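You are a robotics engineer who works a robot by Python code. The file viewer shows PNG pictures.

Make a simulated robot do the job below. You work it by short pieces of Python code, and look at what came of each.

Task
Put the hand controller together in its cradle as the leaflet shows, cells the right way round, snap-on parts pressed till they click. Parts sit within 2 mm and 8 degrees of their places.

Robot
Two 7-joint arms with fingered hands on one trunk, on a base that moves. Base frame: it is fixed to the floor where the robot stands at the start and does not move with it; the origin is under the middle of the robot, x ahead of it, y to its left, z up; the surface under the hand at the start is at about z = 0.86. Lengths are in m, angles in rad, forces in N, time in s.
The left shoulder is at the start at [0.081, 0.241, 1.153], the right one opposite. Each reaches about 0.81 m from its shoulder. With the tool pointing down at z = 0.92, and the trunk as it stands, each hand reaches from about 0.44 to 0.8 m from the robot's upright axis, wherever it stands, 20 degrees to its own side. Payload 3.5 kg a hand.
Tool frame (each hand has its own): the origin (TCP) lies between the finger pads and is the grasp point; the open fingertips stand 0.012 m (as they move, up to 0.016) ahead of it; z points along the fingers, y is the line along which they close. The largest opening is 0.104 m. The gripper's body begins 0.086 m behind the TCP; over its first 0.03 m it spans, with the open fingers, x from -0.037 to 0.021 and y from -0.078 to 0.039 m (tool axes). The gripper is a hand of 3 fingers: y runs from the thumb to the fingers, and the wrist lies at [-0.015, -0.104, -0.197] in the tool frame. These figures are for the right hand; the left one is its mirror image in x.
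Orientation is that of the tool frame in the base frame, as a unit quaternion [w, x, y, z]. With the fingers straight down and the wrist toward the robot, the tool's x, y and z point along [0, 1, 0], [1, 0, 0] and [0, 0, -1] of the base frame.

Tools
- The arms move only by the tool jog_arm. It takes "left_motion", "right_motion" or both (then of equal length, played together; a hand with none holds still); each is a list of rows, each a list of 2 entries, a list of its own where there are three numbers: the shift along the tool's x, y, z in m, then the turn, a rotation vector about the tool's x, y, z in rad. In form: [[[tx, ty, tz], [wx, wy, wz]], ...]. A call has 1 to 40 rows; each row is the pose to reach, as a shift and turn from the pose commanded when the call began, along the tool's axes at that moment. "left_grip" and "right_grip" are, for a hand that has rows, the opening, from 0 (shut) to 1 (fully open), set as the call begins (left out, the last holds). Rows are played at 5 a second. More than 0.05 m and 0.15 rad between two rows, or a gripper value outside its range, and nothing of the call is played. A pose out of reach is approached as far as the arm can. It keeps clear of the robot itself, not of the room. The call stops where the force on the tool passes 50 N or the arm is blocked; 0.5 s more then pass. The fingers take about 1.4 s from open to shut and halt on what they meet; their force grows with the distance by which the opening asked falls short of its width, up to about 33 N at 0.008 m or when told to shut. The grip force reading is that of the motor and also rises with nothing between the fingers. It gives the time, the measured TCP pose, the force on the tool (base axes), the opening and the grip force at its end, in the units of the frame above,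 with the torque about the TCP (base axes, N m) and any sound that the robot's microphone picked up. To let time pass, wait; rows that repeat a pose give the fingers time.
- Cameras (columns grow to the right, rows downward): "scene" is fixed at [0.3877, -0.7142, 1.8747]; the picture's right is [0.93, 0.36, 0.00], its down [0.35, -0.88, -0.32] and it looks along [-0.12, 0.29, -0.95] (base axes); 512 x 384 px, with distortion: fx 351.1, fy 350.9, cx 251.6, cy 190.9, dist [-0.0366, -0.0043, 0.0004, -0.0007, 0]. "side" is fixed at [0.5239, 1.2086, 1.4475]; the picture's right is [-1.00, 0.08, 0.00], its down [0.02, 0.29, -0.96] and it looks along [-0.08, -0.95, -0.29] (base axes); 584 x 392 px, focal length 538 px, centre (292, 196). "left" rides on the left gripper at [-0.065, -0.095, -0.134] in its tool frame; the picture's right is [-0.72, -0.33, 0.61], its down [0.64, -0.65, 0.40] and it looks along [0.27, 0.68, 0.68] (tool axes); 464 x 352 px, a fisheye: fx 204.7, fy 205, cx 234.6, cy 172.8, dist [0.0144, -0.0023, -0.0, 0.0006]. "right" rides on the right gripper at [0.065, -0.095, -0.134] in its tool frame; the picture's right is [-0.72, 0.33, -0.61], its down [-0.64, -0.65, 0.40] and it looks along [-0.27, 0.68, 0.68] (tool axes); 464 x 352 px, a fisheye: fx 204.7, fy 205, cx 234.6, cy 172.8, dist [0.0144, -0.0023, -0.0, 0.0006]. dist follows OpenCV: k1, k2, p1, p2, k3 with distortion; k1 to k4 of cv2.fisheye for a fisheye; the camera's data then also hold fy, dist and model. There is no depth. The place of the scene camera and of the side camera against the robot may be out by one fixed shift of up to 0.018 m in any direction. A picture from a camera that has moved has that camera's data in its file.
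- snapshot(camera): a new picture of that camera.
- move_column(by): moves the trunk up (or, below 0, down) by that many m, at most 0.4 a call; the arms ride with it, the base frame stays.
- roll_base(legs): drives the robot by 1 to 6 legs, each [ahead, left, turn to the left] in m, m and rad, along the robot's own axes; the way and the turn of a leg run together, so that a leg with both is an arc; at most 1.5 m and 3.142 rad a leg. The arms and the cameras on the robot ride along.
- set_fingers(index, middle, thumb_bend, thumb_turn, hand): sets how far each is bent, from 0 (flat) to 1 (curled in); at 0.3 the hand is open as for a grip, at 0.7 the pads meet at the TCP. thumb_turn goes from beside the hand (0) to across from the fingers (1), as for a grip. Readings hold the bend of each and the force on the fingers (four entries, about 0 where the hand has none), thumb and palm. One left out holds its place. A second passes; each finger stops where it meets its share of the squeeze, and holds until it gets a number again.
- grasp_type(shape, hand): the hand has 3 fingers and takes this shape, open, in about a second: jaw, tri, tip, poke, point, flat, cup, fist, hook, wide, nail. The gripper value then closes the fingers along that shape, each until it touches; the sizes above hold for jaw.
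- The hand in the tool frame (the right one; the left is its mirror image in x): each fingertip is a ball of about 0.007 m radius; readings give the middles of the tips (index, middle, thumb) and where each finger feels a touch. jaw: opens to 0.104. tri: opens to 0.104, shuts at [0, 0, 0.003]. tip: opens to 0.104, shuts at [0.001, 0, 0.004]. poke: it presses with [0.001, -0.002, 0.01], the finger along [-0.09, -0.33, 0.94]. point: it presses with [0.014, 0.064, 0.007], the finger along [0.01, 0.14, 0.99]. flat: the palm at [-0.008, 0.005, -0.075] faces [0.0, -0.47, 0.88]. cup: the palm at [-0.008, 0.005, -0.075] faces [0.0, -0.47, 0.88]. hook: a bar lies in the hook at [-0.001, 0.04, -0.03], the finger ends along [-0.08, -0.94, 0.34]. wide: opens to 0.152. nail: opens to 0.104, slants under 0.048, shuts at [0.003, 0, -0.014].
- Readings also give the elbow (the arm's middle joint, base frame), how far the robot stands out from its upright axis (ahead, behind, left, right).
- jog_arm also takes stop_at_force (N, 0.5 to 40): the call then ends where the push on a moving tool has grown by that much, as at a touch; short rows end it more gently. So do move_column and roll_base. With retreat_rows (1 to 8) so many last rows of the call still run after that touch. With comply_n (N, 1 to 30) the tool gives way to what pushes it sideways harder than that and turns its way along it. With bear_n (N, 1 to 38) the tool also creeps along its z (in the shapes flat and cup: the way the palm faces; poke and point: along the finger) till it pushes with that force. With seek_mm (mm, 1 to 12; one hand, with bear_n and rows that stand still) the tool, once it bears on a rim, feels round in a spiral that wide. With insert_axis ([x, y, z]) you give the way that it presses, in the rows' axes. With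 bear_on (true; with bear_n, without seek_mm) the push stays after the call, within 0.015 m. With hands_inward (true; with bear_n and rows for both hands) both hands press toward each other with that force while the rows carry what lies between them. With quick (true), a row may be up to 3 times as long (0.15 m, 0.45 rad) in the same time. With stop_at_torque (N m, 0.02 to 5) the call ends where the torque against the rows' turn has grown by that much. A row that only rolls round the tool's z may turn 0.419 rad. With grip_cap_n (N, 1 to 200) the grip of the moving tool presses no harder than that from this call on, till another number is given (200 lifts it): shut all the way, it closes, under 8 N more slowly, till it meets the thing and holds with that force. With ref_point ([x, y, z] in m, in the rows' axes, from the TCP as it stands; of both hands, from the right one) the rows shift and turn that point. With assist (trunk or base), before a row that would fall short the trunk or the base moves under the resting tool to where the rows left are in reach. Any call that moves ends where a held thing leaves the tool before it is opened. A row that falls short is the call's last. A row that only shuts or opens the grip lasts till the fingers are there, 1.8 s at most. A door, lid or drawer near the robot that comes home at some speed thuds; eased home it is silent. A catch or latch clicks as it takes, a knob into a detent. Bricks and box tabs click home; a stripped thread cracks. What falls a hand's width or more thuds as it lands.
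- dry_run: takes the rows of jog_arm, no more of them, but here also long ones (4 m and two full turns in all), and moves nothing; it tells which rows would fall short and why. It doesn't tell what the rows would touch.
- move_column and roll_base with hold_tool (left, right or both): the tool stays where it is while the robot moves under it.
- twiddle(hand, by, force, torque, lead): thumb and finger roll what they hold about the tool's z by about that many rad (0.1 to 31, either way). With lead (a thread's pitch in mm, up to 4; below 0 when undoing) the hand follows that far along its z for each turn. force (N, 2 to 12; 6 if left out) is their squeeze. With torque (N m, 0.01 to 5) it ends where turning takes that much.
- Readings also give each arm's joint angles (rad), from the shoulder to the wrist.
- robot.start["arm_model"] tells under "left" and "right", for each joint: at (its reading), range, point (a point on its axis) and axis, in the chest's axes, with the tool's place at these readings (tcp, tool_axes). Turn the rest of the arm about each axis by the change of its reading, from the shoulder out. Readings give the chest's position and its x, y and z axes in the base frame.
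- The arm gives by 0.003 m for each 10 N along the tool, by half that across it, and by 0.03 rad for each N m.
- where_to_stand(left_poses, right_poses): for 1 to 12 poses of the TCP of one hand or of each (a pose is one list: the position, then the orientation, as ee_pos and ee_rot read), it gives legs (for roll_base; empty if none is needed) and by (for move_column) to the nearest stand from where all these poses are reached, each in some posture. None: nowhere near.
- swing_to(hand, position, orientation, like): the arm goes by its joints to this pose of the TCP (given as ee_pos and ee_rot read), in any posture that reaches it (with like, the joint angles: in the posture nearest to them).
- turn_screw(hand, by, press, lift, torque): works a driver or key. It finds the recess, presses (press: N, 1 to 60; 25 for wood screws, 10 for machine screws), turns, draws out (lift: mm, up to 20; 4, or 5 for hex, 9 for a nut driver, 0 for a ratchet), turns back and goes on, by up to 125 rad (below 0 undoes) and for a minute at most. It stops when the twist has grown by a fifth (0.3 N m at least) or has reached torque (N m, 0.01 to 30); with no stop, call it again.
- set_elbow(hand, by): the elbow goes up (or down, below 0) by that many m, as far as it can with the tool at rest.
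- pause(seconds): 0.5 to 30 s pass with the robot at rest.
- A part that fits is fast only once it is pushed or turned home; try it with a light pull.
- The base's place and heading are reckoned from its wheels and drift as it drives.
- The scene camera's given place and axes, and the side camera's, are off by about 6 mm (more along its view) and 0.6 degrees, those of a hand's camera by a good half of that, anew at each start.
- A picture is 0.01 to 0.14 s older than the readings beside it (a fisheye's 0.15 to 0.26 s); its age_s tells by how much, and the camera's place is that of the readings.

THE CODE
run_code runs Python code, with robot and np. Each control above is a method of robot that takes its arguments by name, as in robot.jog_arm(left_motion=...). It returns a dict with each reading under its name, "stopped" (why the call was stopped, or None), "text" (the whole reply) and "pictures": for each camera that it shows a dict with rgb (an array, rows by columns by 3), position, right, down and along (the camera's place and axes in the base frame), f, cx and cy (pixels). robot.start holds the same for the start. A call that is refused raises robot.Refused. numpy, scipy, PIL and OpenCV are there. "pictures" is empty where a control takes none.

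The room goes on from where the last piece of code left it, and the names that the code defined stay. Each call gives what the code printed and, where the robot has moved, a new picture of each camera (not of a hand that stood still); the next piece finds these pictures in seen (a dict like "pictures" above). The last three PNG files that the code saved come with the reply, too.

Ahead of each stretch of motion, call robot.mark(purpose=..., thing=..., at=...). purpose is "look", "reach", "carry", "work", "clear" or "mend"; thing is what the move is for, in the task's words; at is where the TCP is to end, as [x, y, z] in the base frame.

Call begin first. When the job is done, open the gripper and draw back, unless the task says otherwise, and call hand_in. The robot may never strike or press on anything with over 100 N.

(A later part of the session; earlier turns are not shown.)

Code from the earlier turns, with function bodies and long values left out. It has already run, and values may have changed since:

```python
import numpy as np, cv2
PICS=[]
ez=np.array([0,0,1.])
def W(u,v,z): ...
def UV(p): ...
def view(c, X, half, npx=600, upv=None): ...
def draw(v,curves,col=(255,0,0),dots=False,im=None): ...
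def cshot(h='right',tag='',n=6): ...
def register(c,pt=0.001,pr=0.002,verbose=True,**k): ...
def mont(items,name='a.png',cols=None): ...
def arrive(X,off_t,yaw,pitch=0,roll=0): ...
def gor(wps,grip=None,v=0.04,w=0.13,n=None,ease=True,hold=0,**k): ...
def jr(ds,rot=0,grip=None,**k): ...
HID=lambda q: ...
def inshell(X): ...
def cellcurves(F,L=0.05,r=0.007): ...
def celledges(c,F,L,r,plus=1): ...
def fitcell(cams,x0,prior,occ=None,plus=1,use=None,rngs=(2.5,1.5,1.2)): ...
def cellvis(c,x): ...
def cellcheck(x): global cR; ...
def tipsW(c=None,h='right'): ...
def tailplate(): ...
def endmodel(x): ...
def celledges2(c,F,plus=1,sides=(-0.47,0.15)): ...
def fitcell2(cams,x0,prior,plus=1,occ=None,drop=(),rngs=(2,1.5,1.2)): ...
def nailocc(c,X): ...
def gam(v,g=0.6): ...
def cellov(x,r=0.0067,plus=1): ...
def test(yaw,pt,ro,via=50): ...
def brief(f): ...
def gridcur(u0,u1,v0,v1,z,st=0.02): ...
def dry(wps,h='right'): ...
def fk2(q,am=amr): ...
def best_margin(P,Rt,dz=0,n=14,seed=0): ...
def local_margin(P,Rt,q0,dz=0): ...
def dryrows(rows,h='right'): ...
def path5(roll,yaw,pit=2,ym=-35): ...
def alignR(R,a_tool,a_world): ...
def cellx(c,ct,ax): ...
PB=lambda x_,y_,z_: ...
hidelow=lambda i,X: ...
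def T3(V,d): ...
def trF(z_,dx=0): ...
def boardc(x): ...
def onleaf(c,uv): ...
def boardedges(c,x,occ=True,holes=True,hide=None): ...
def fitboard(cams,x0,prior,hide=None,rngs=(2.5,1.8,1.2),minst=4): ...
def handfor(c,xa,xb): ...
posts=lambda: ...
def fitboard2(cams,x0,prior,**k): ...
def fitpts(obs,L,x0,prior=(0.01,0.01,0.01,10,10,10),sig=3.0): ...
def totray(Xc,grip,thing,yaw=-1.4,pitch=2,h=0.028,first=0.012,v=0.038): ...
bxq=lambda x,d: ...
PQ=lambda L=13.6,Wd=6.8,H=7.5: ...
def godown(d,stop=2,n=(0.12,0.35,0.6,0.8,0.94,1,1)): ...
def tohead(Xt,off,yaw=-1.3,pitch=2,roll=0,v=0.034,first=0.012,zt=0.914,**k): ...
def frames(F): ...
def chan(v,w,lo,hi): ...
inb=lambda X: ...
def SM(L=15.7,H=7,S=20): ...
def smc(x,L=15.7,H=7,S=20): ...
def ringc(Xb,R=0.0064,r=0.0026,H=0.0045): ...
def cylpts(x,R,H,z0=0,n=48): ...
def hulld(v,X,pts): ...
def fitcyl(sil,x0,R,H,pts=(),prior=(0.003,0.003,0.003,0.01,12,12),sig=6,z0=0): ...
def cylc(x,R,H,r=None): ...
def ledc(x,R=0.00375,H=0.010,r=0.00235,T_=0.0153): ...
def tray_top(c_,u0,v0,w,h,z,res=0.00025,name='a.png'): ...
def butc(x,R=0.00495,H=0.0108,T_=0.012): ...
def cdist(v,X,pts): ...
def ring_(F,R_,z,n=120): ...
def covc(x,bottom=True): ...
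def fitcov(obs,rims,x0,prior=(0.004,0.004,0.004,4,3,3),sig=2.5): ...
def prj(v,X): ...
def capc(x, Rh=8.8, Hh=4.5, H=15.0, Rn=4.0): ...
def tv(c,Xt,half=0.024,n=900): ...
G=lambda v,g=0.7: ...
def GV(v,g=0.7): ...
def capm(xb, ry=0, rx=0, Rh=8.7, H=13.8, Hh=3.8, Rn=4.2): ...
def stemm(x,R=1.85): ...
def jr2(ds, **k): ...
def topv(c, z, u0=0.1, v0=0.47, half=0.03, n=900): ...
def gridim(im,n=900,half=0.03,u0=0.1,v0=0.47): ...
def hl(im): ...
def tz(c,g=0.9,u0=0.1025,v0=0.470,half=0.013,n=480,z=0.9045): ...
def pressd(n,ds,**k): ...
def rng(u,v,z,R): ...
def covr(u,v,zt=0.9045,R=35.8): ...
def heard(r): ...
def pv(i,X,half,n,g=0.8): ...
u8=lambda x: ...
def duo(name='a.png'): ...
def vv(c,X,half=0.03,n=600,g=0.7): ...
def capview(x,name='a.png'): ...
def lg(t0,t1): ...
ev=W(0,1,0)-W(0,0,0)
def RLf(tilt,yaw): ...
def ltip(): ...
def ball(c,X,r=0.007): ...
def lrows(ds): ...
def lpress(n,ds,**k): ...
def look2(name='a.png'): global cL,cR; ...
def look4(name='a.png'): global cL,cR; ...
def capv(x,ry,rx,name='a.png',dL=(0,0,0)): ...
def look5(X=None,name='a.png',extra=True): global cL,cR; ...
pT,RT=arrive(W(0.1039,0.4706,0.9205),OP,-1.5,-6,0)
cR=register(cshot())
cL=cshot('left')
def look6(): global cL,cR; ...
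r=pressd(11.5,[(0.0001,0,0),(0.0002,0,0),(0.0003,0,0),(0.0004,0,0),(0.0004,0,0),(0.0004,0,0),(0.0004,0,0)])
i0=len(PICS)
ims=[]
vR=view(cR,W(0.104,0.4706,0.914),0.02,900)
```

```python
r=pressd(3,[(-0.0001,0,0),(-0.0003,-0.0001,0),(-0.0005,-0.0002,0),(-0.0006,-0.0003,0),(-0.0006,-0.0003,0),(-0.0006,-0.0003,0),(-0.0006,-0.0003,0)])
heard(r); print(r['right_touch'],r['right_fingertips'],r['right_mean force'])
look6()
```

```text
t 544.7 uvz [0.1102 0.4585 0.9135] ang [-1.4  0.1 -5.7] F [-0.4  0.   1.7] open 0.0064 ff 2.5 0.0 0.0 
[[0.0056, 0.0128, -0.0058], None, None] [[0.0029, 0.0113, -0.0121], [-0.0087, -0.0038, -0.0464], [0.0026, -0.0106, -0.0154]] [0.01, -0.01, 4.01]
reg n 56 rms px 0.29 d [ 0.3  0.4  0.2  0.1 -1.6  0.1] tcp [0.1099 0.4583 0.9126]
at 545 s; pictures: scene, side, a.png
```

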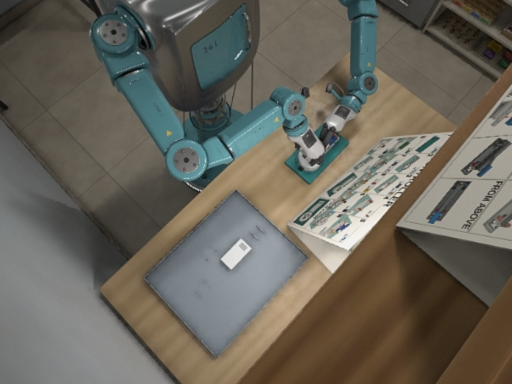

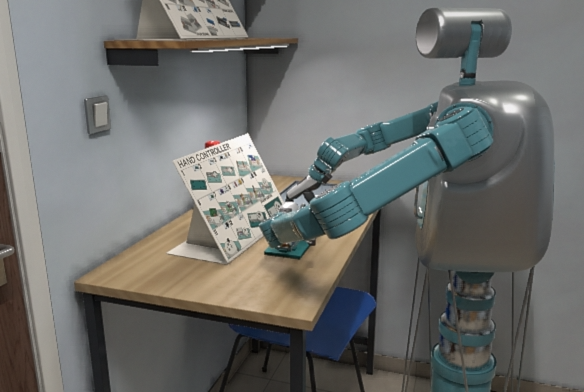

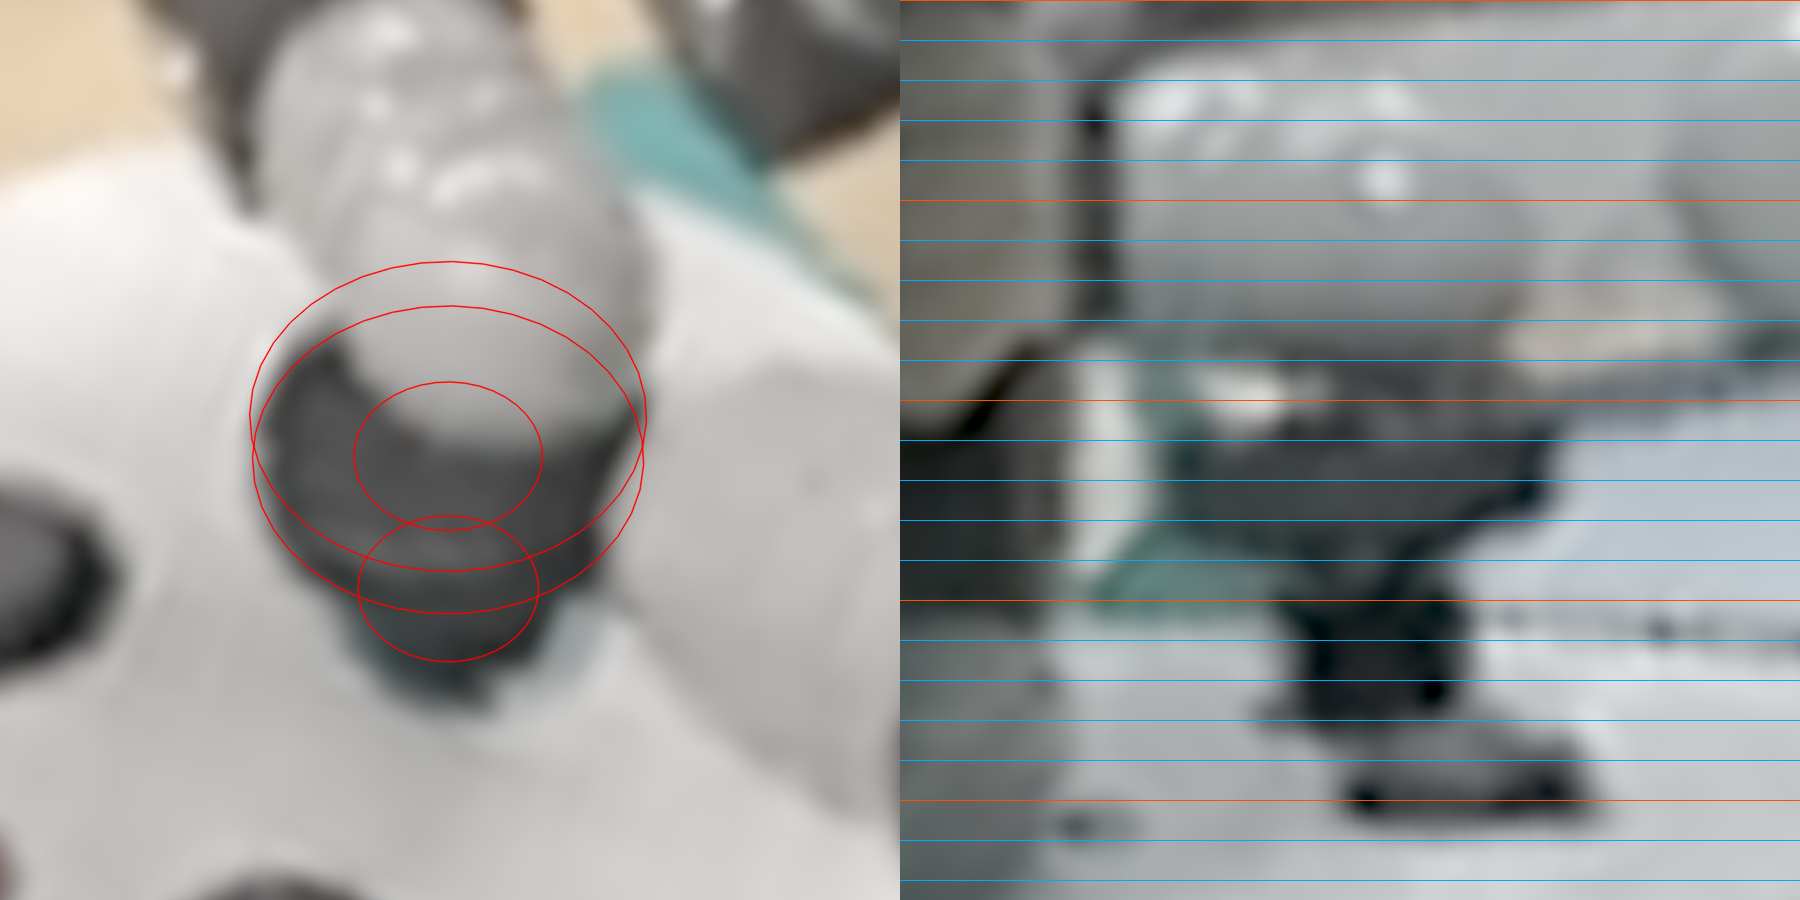

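```python
r=pressd(2.5,[(0.0001,-0.0004,0),(0.0002,-0.0008,0),(0.0003,-0.0012,0),(0.0004,-0.0016,0),(0.0004,-0.0016,0),(0.0004,-0.0016,0),(0.0004,-0.0016,0)])
heard(r); print(r['right_touch'],r['right_fingertips'],r['right_mean force'])
look6()
```

```text
t 546.7 uvz [0.1094 0.4565 0.9124] ang [-1.5  0.1 -5.9] F [ 0.2 -0.4  1.6] open 0.0071 ff 1.7 0.0 0.1 
[[0.0065, 0.0134, -0.0072], None, None] [[0.003, 0.0112, -0.0133], [-0.0087, -0.0038, -0.0464], [0.0026, -0.0106, -0.0154]] [0.33, -0.11, 1.76]
reg n 54 rms px 0.11 d [-0.5  0.4  1.2 -1.4 -0.7 -0.7] tcp [0.1102 0.456  0.9114]
at 547 s; pictures: scene, side, a.png
```

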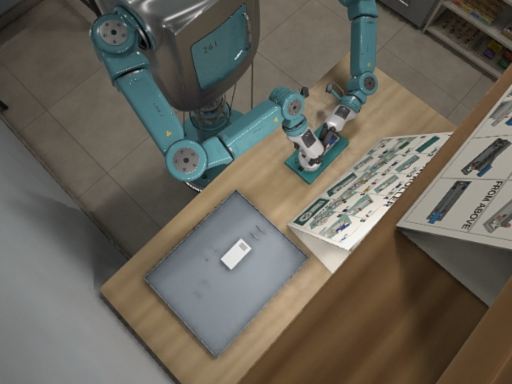

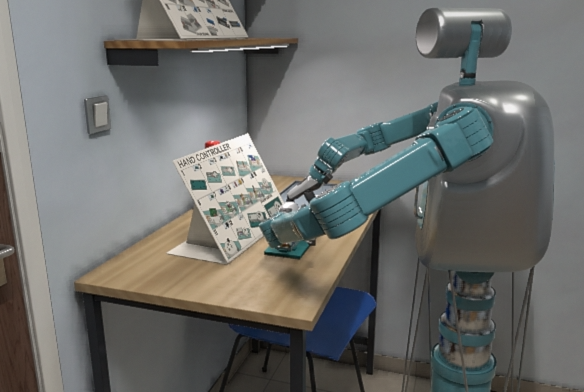

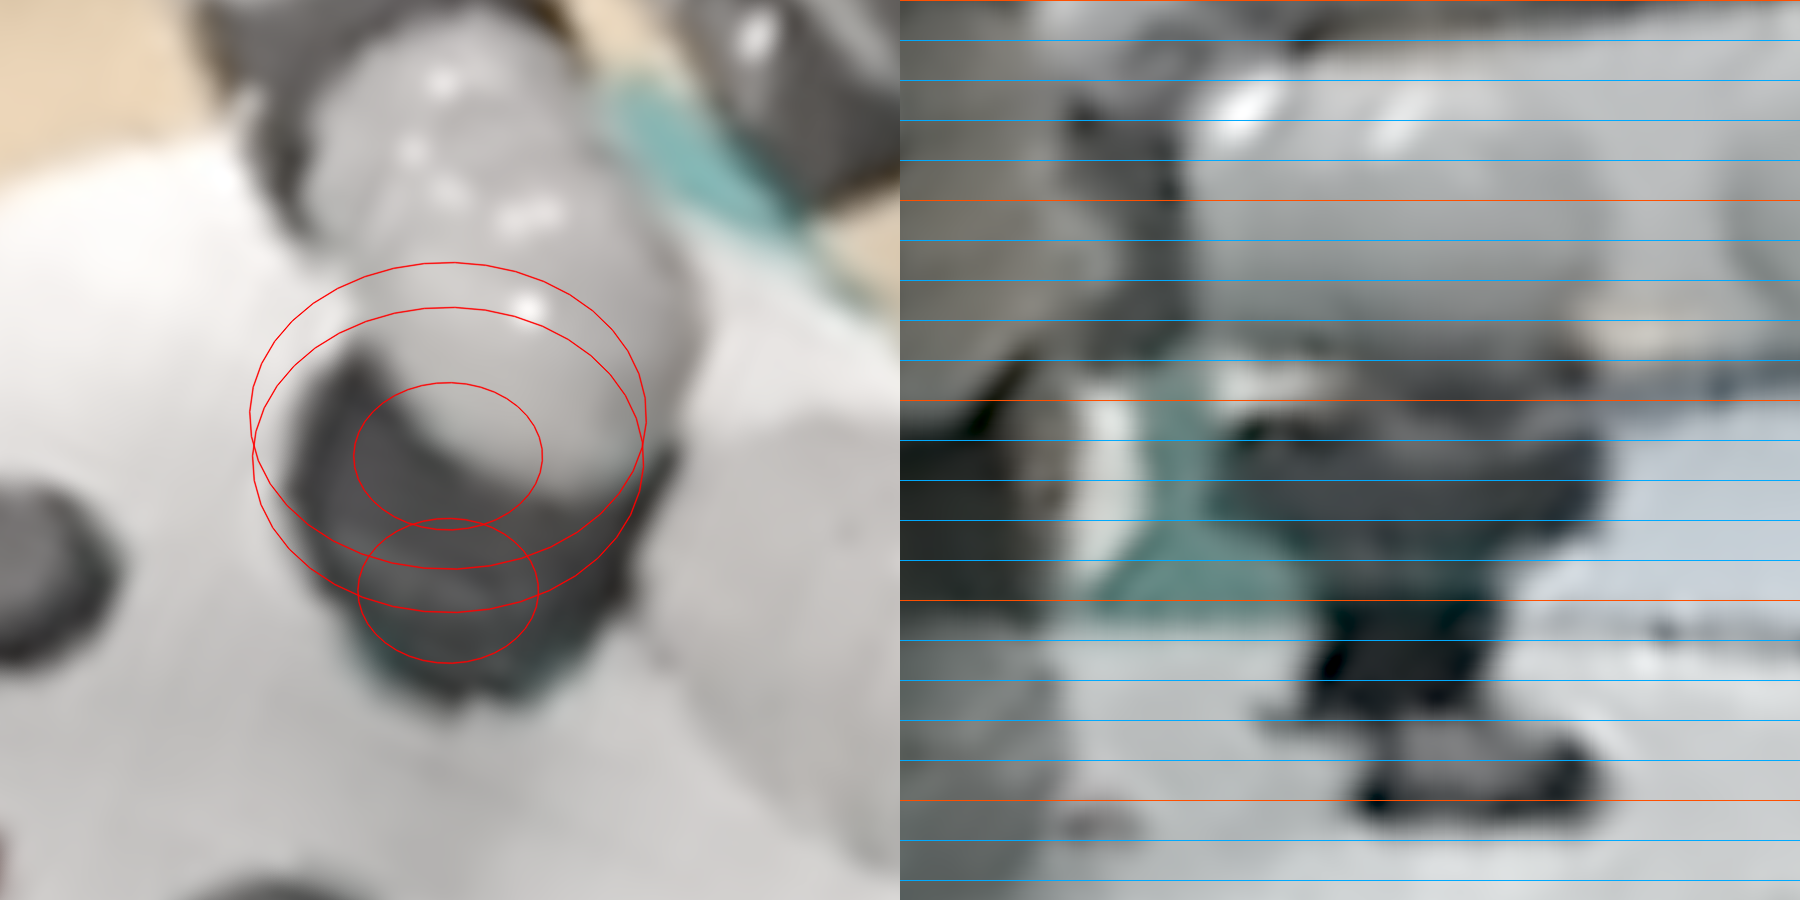

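```python
r=pressd(9,[(0.0001,0,0),(0.0002,0,0),(0.0003,0,0),(0.0003,0,0),(0.0003,0,0),(0.0003,0,0),(0.0003,0,0)])
heard(r); print(r['right_touch'],r['right_fingertips'],r['right_mean force'])
look6()
```

```text
t 548.6 uvz [0.1098 0.4572 0.9122] ang [-1.4 -0.1 -5.5] F [ 1.3 -0.2  9.5] open 0.0062 ff 9.1 0.0 0.1 
   | heard: snap
[[0.0056, 0.0135, -0.0065], None, None] [[0.0034, 0.0088, -0.0134], [-0.0087, -0.0038, -0.0464], [0.0026, -0.0106, -0.0154]] [0.37, -0.47, 9.44]
reg n 56 rms px 0.11 d [-1.1 -0.2  1.2  0.  -1.  -0.3] tcp [0.1103 0.4573 0.9112]
at 549 s; pictures: scene, side, a.png
```

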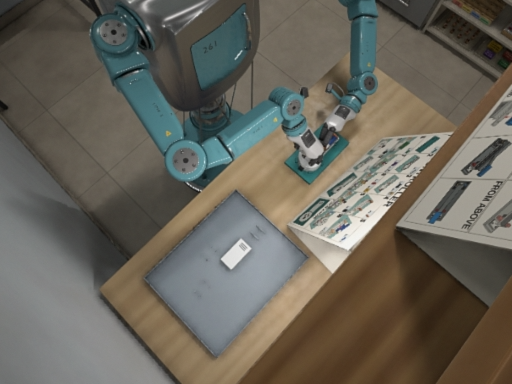

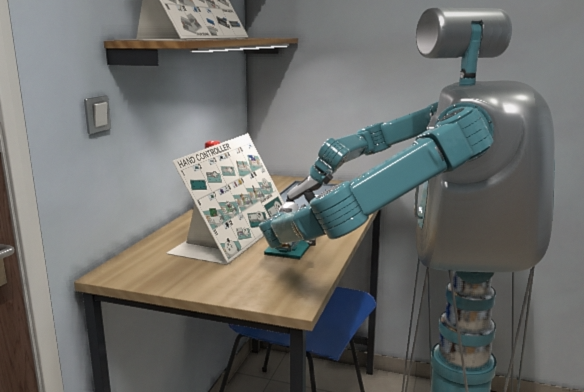

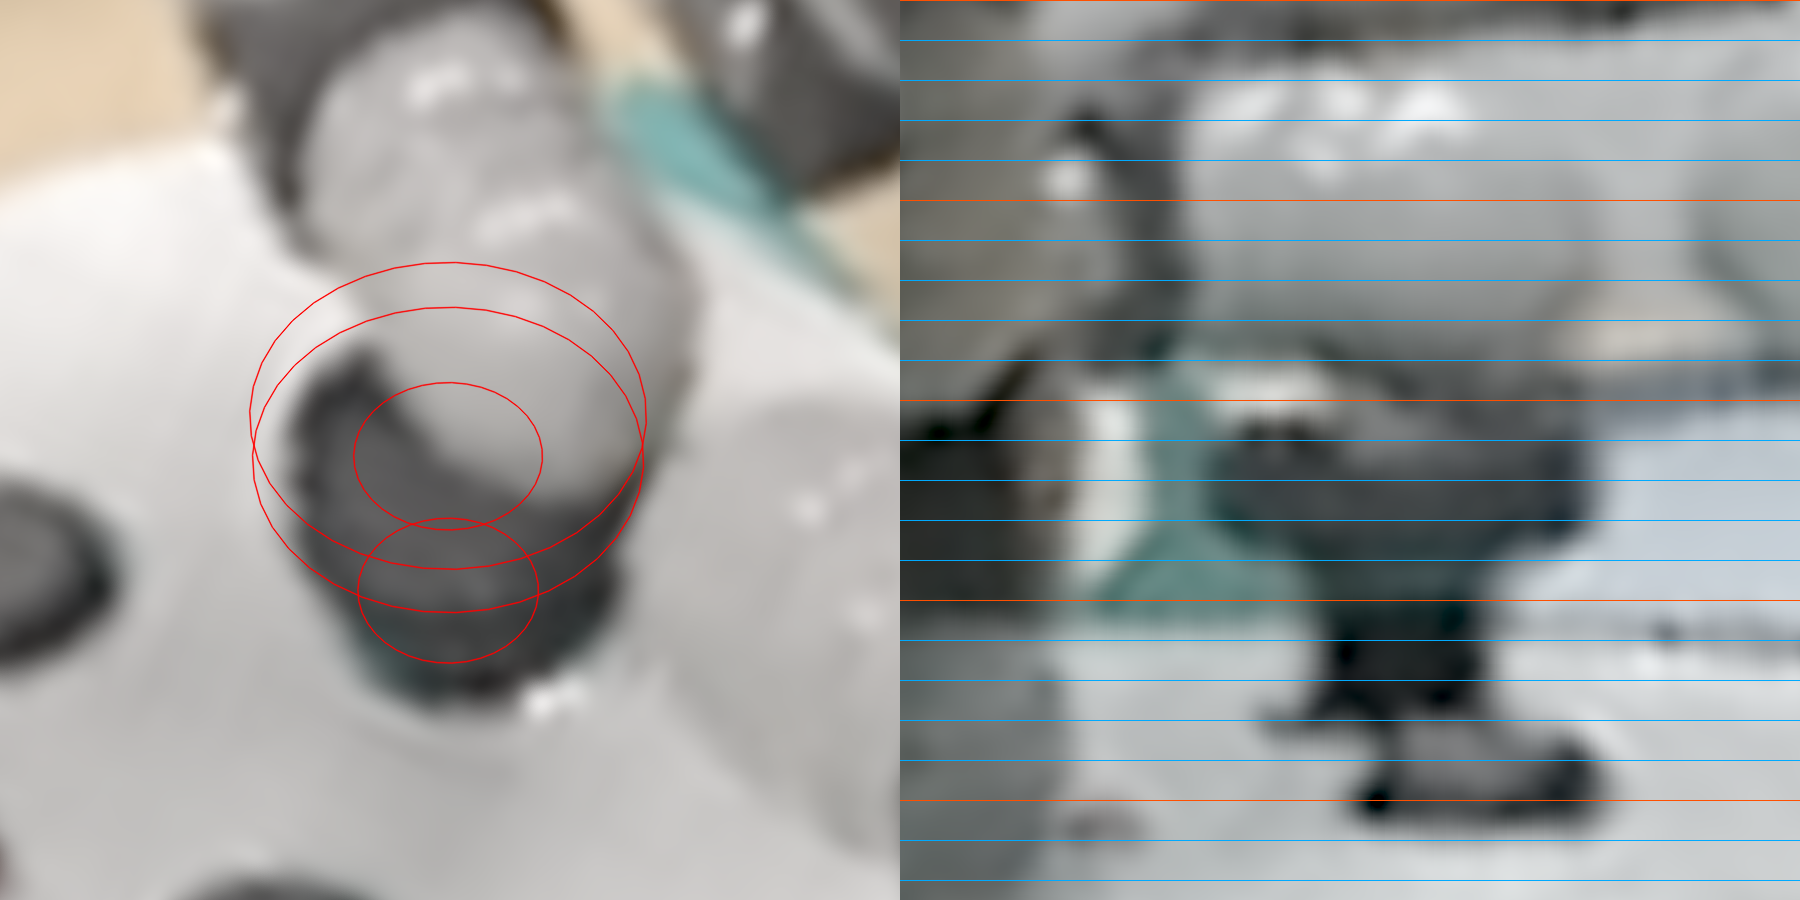

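```python
robot.mark(purpose='clear',thing='stick cap',at=list(W(0.110,0.458,0.927)))
r=jr([(-0.0001,0.0003,0.001),(-0.0002,0.0006,0.0022),(-0.0003,0.0009,0.0036),(-0.0003,0.001,0.0055),(-0.0003,0.001,0.010),(0.001,0,0.018)])
heard(r)
look6()
X0=W(0.104,0.466,0.893)
mont([vv(PICS[i],X0,0.02,600) for i in [187,193,195,197,199,207]],'b.png',3)
```

```text
t 550.2 uvz [0.1096 0.4566 0.9262] ang [-1.5  0.2 -6. ] F [-0.1 -0.7  0.5] open 0.0072 ff 0.0 0.0 0.0 
   | heard: pop
reg n 56 rms px 0.07 d [-0.6 -0.6  1.  -0.7 -1.8 -1.6] tcp [0.1112 0.4559 0.9257]
at 550 s; pictures: scene, right, side, a.png, b.png
```

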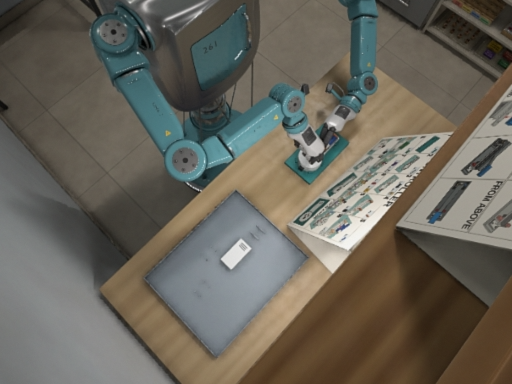

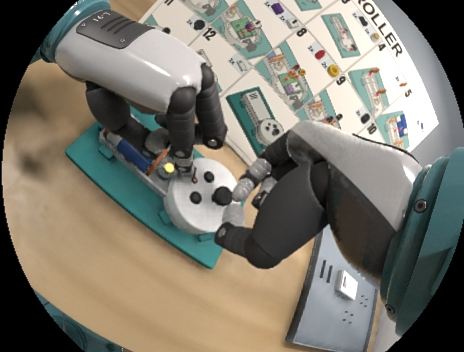

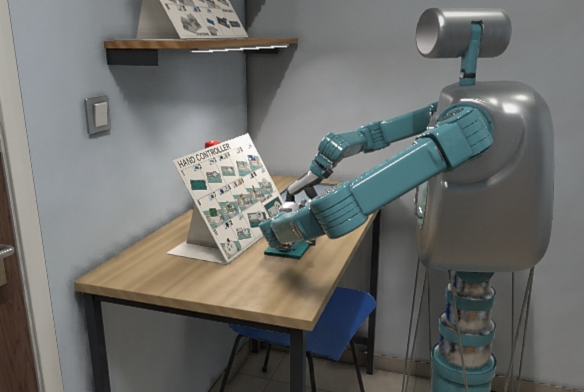

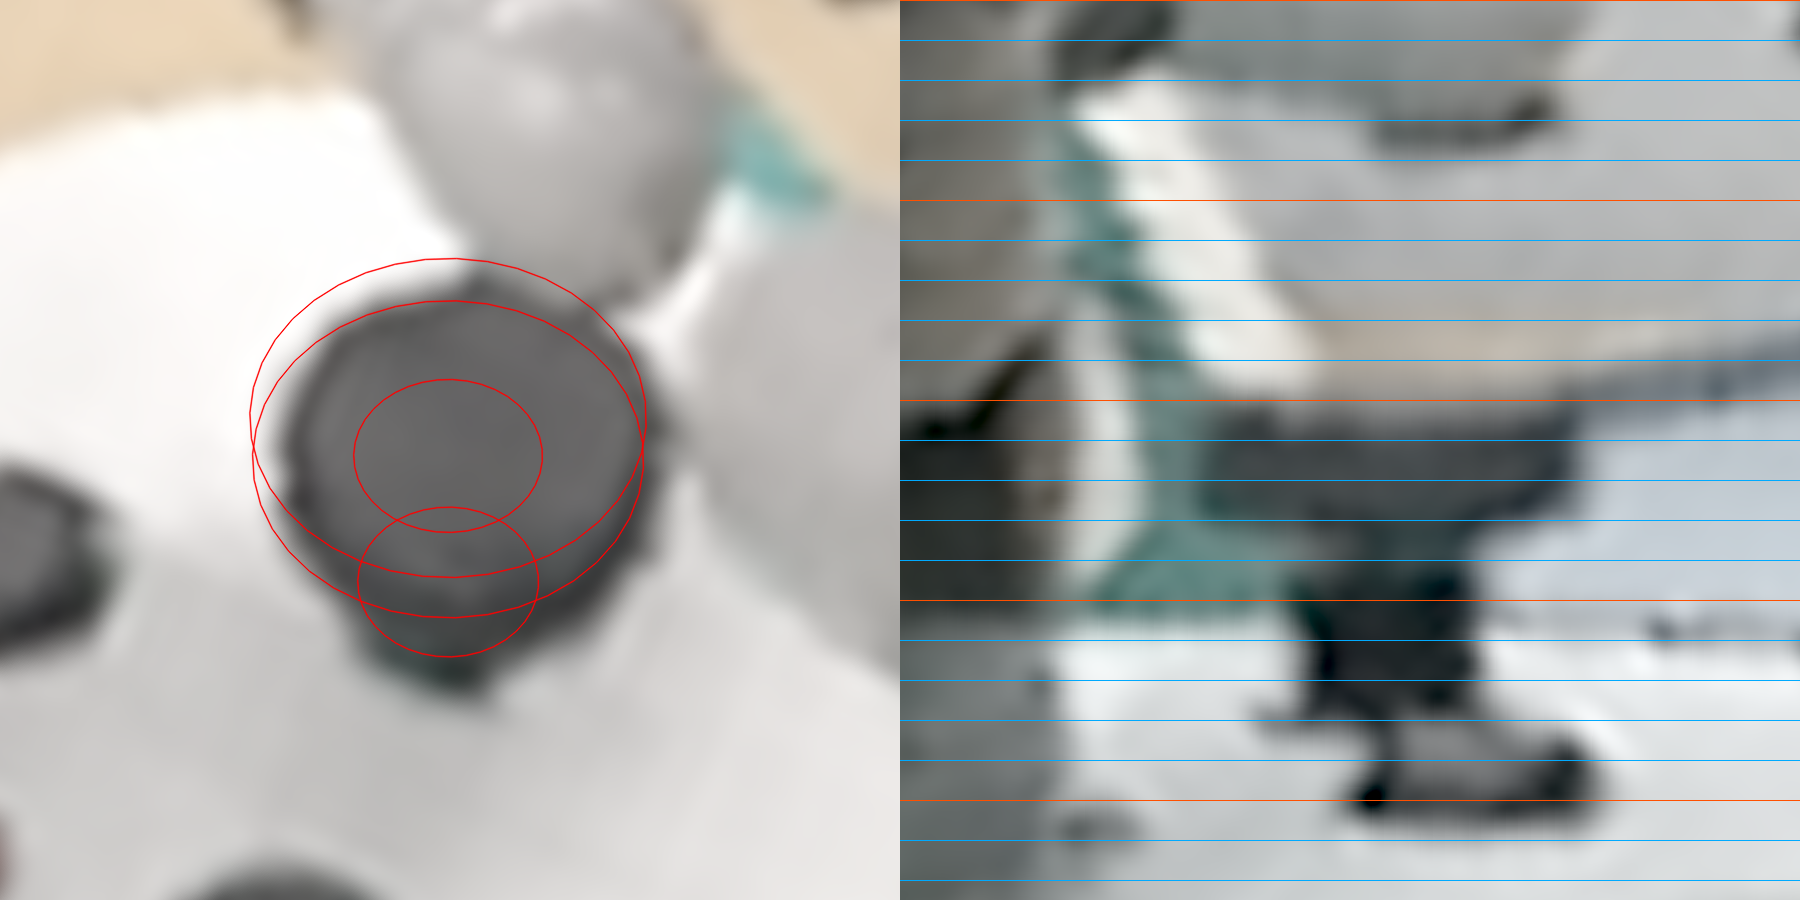

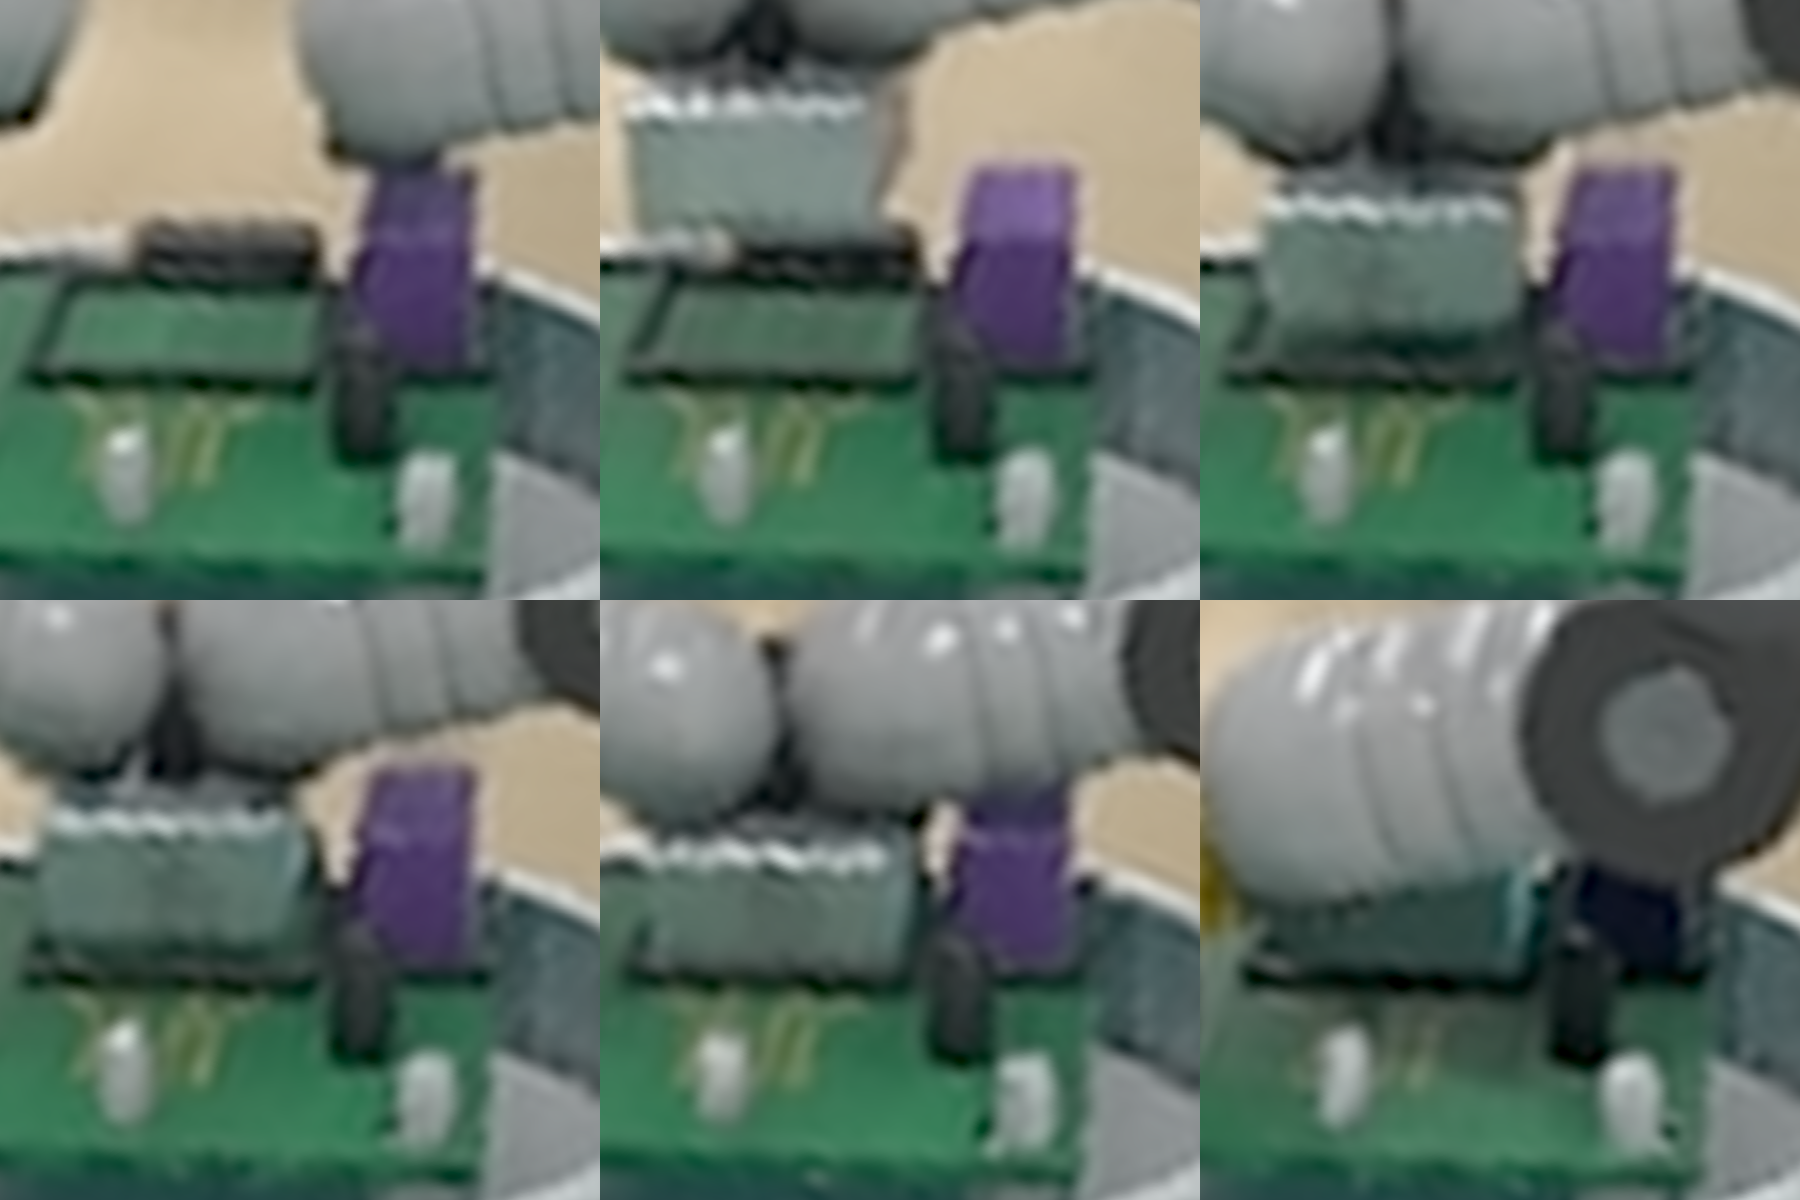

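```python
OC=np.array([0.0024,-0.0014,-0.0088])
pT,RT=arrive(W(0.1043,0.4703,0.9168),OC,-1.5,-2,0)
print(np.round(UV(pT),4))
robot.mark(purpose='mend',thing='stick cap',at=list(pT))
r=gor([(pT+ez*0.017-ev*0.003,RT),(pT+ez*0.011,RT),(pT+ez*0.004,RT)],0.25,0.005,hold=2)
heard(r)
look5()
```

```text
[0.1067 0.4713 0.908 ]
t 552.8 uvz [0.1077 0.4719 0.9108] ang [-1.4 -0.4 -2.1] F [-0.3 -0.8 -1.1] open 0.0252 ff 0.0 0.0 0.1 
reg n 52 rms px 0.07 d [-0.4 -1.1  0.6 -0.5 -0.7 -1.1] tcp [0.1081 0.4712 0.9103]
grip pt [0.1058 0.4701 0.9192]
at 553 s; pictures: scene, right, side, a.png
```

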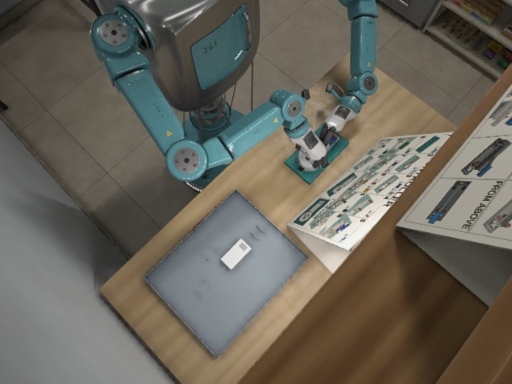

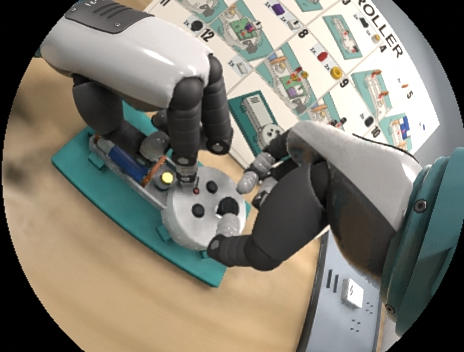

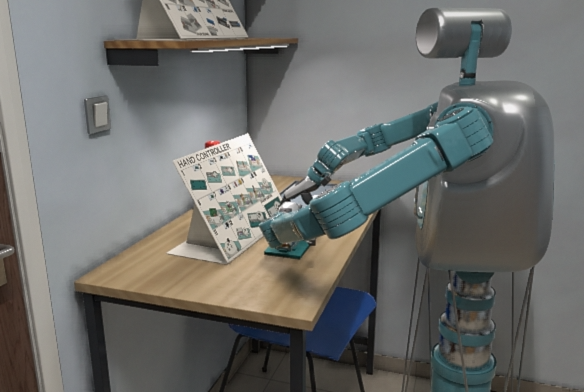

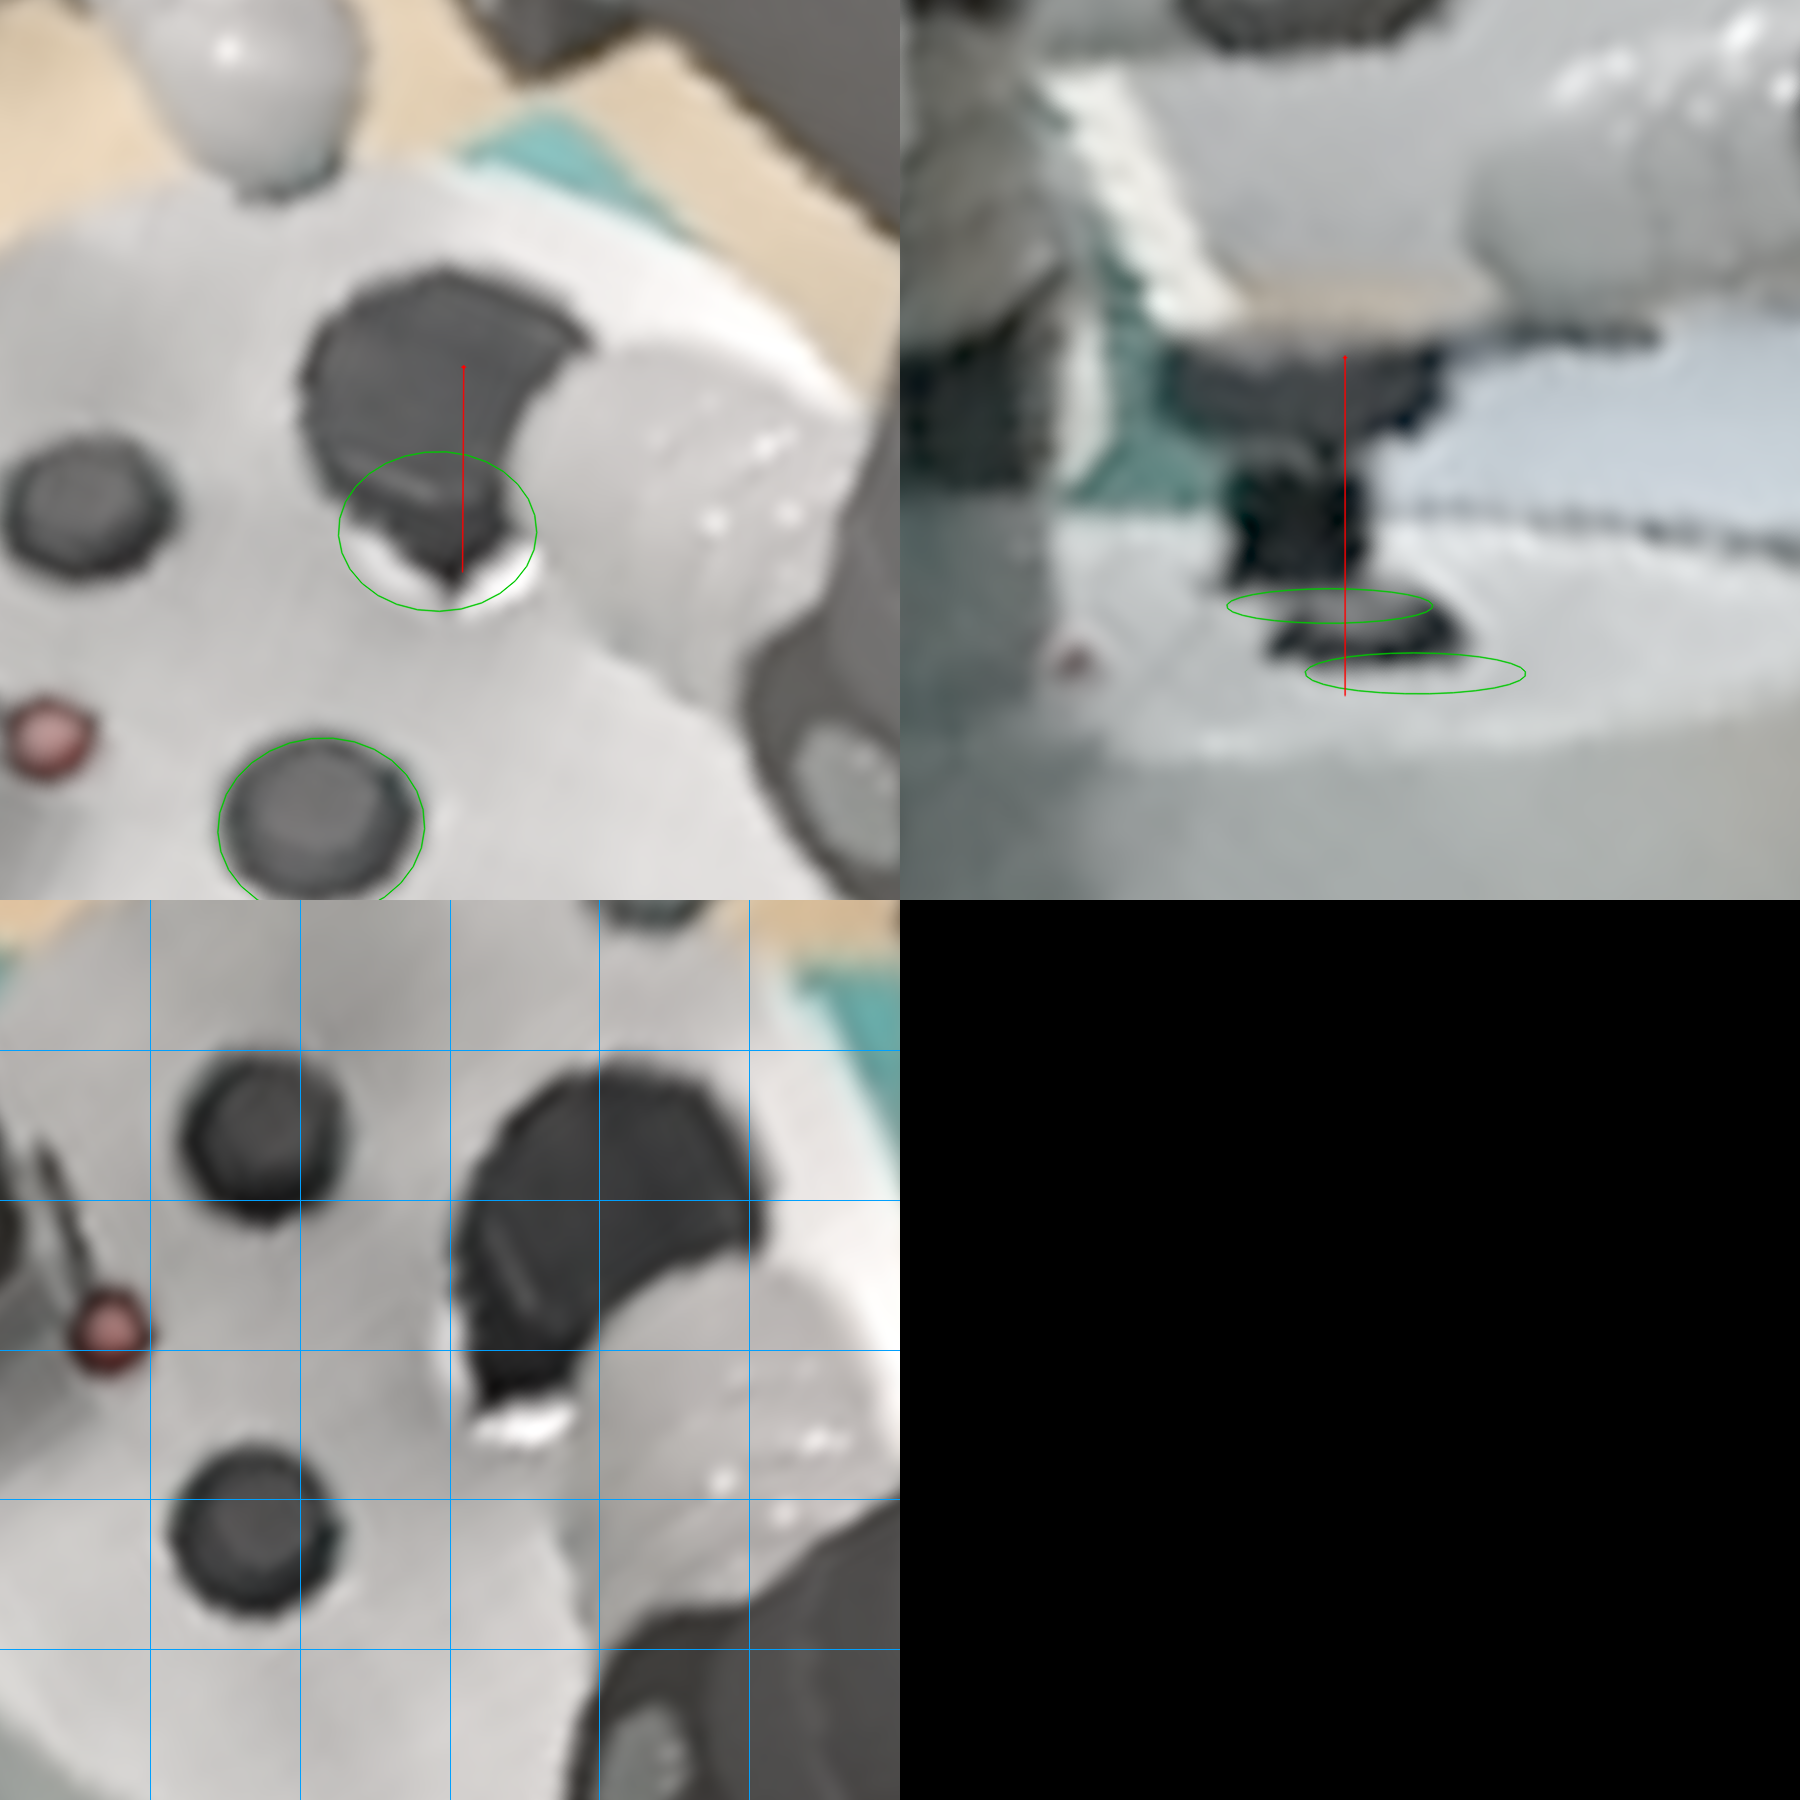

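```python
r=jr([(-0.001,-0.0005,-0.0015),(-0.0014,-0.0007,-0.003),(-0.0014,-0.0007,-0.0033)])
r=jr([(0,0,0)]*6,grip=0,grip_cap_n=4.5)
heard(r); print(r['right_touch'],r['right_fingertips'],r['right_mean force'])
look5(extra=False)
```

```text
t 553.8 uvz [0.1069 0.4679 0.9075] ang [-1.4 -0.4 -2.1] F [-0.  -0.8 -0.8] open 0.0252 ff 0.1 0.0 0.0 
t 555.8 uvz [0.1078 0.4694 0.9088] ang [-1.4 -0.4 -2.1] F [ 0.  -0.5  2.3] open 0.0106 ff 5.5 0.0 5.8 
[[0.0038, 0.0065, -0.008], None, [0.0031, -0.01, -0.0078]] [[0.0025, 0.0128, -0.0133], [-0.0082, -0.0036, -0.0552], [0.0033, -0.0154, -0.0151]] [-0.12, -0.03, 0.94]
reg n 53 rms px 0.08 d [ 0.5  0.1  0.3 -0.1  0.8 -1.2] tcp [0.1078 0.4691 0.9076]
grip pt [0.1054 0.4681 0.9164]
at 556 s; pictures: scene, right, side, a.png
```

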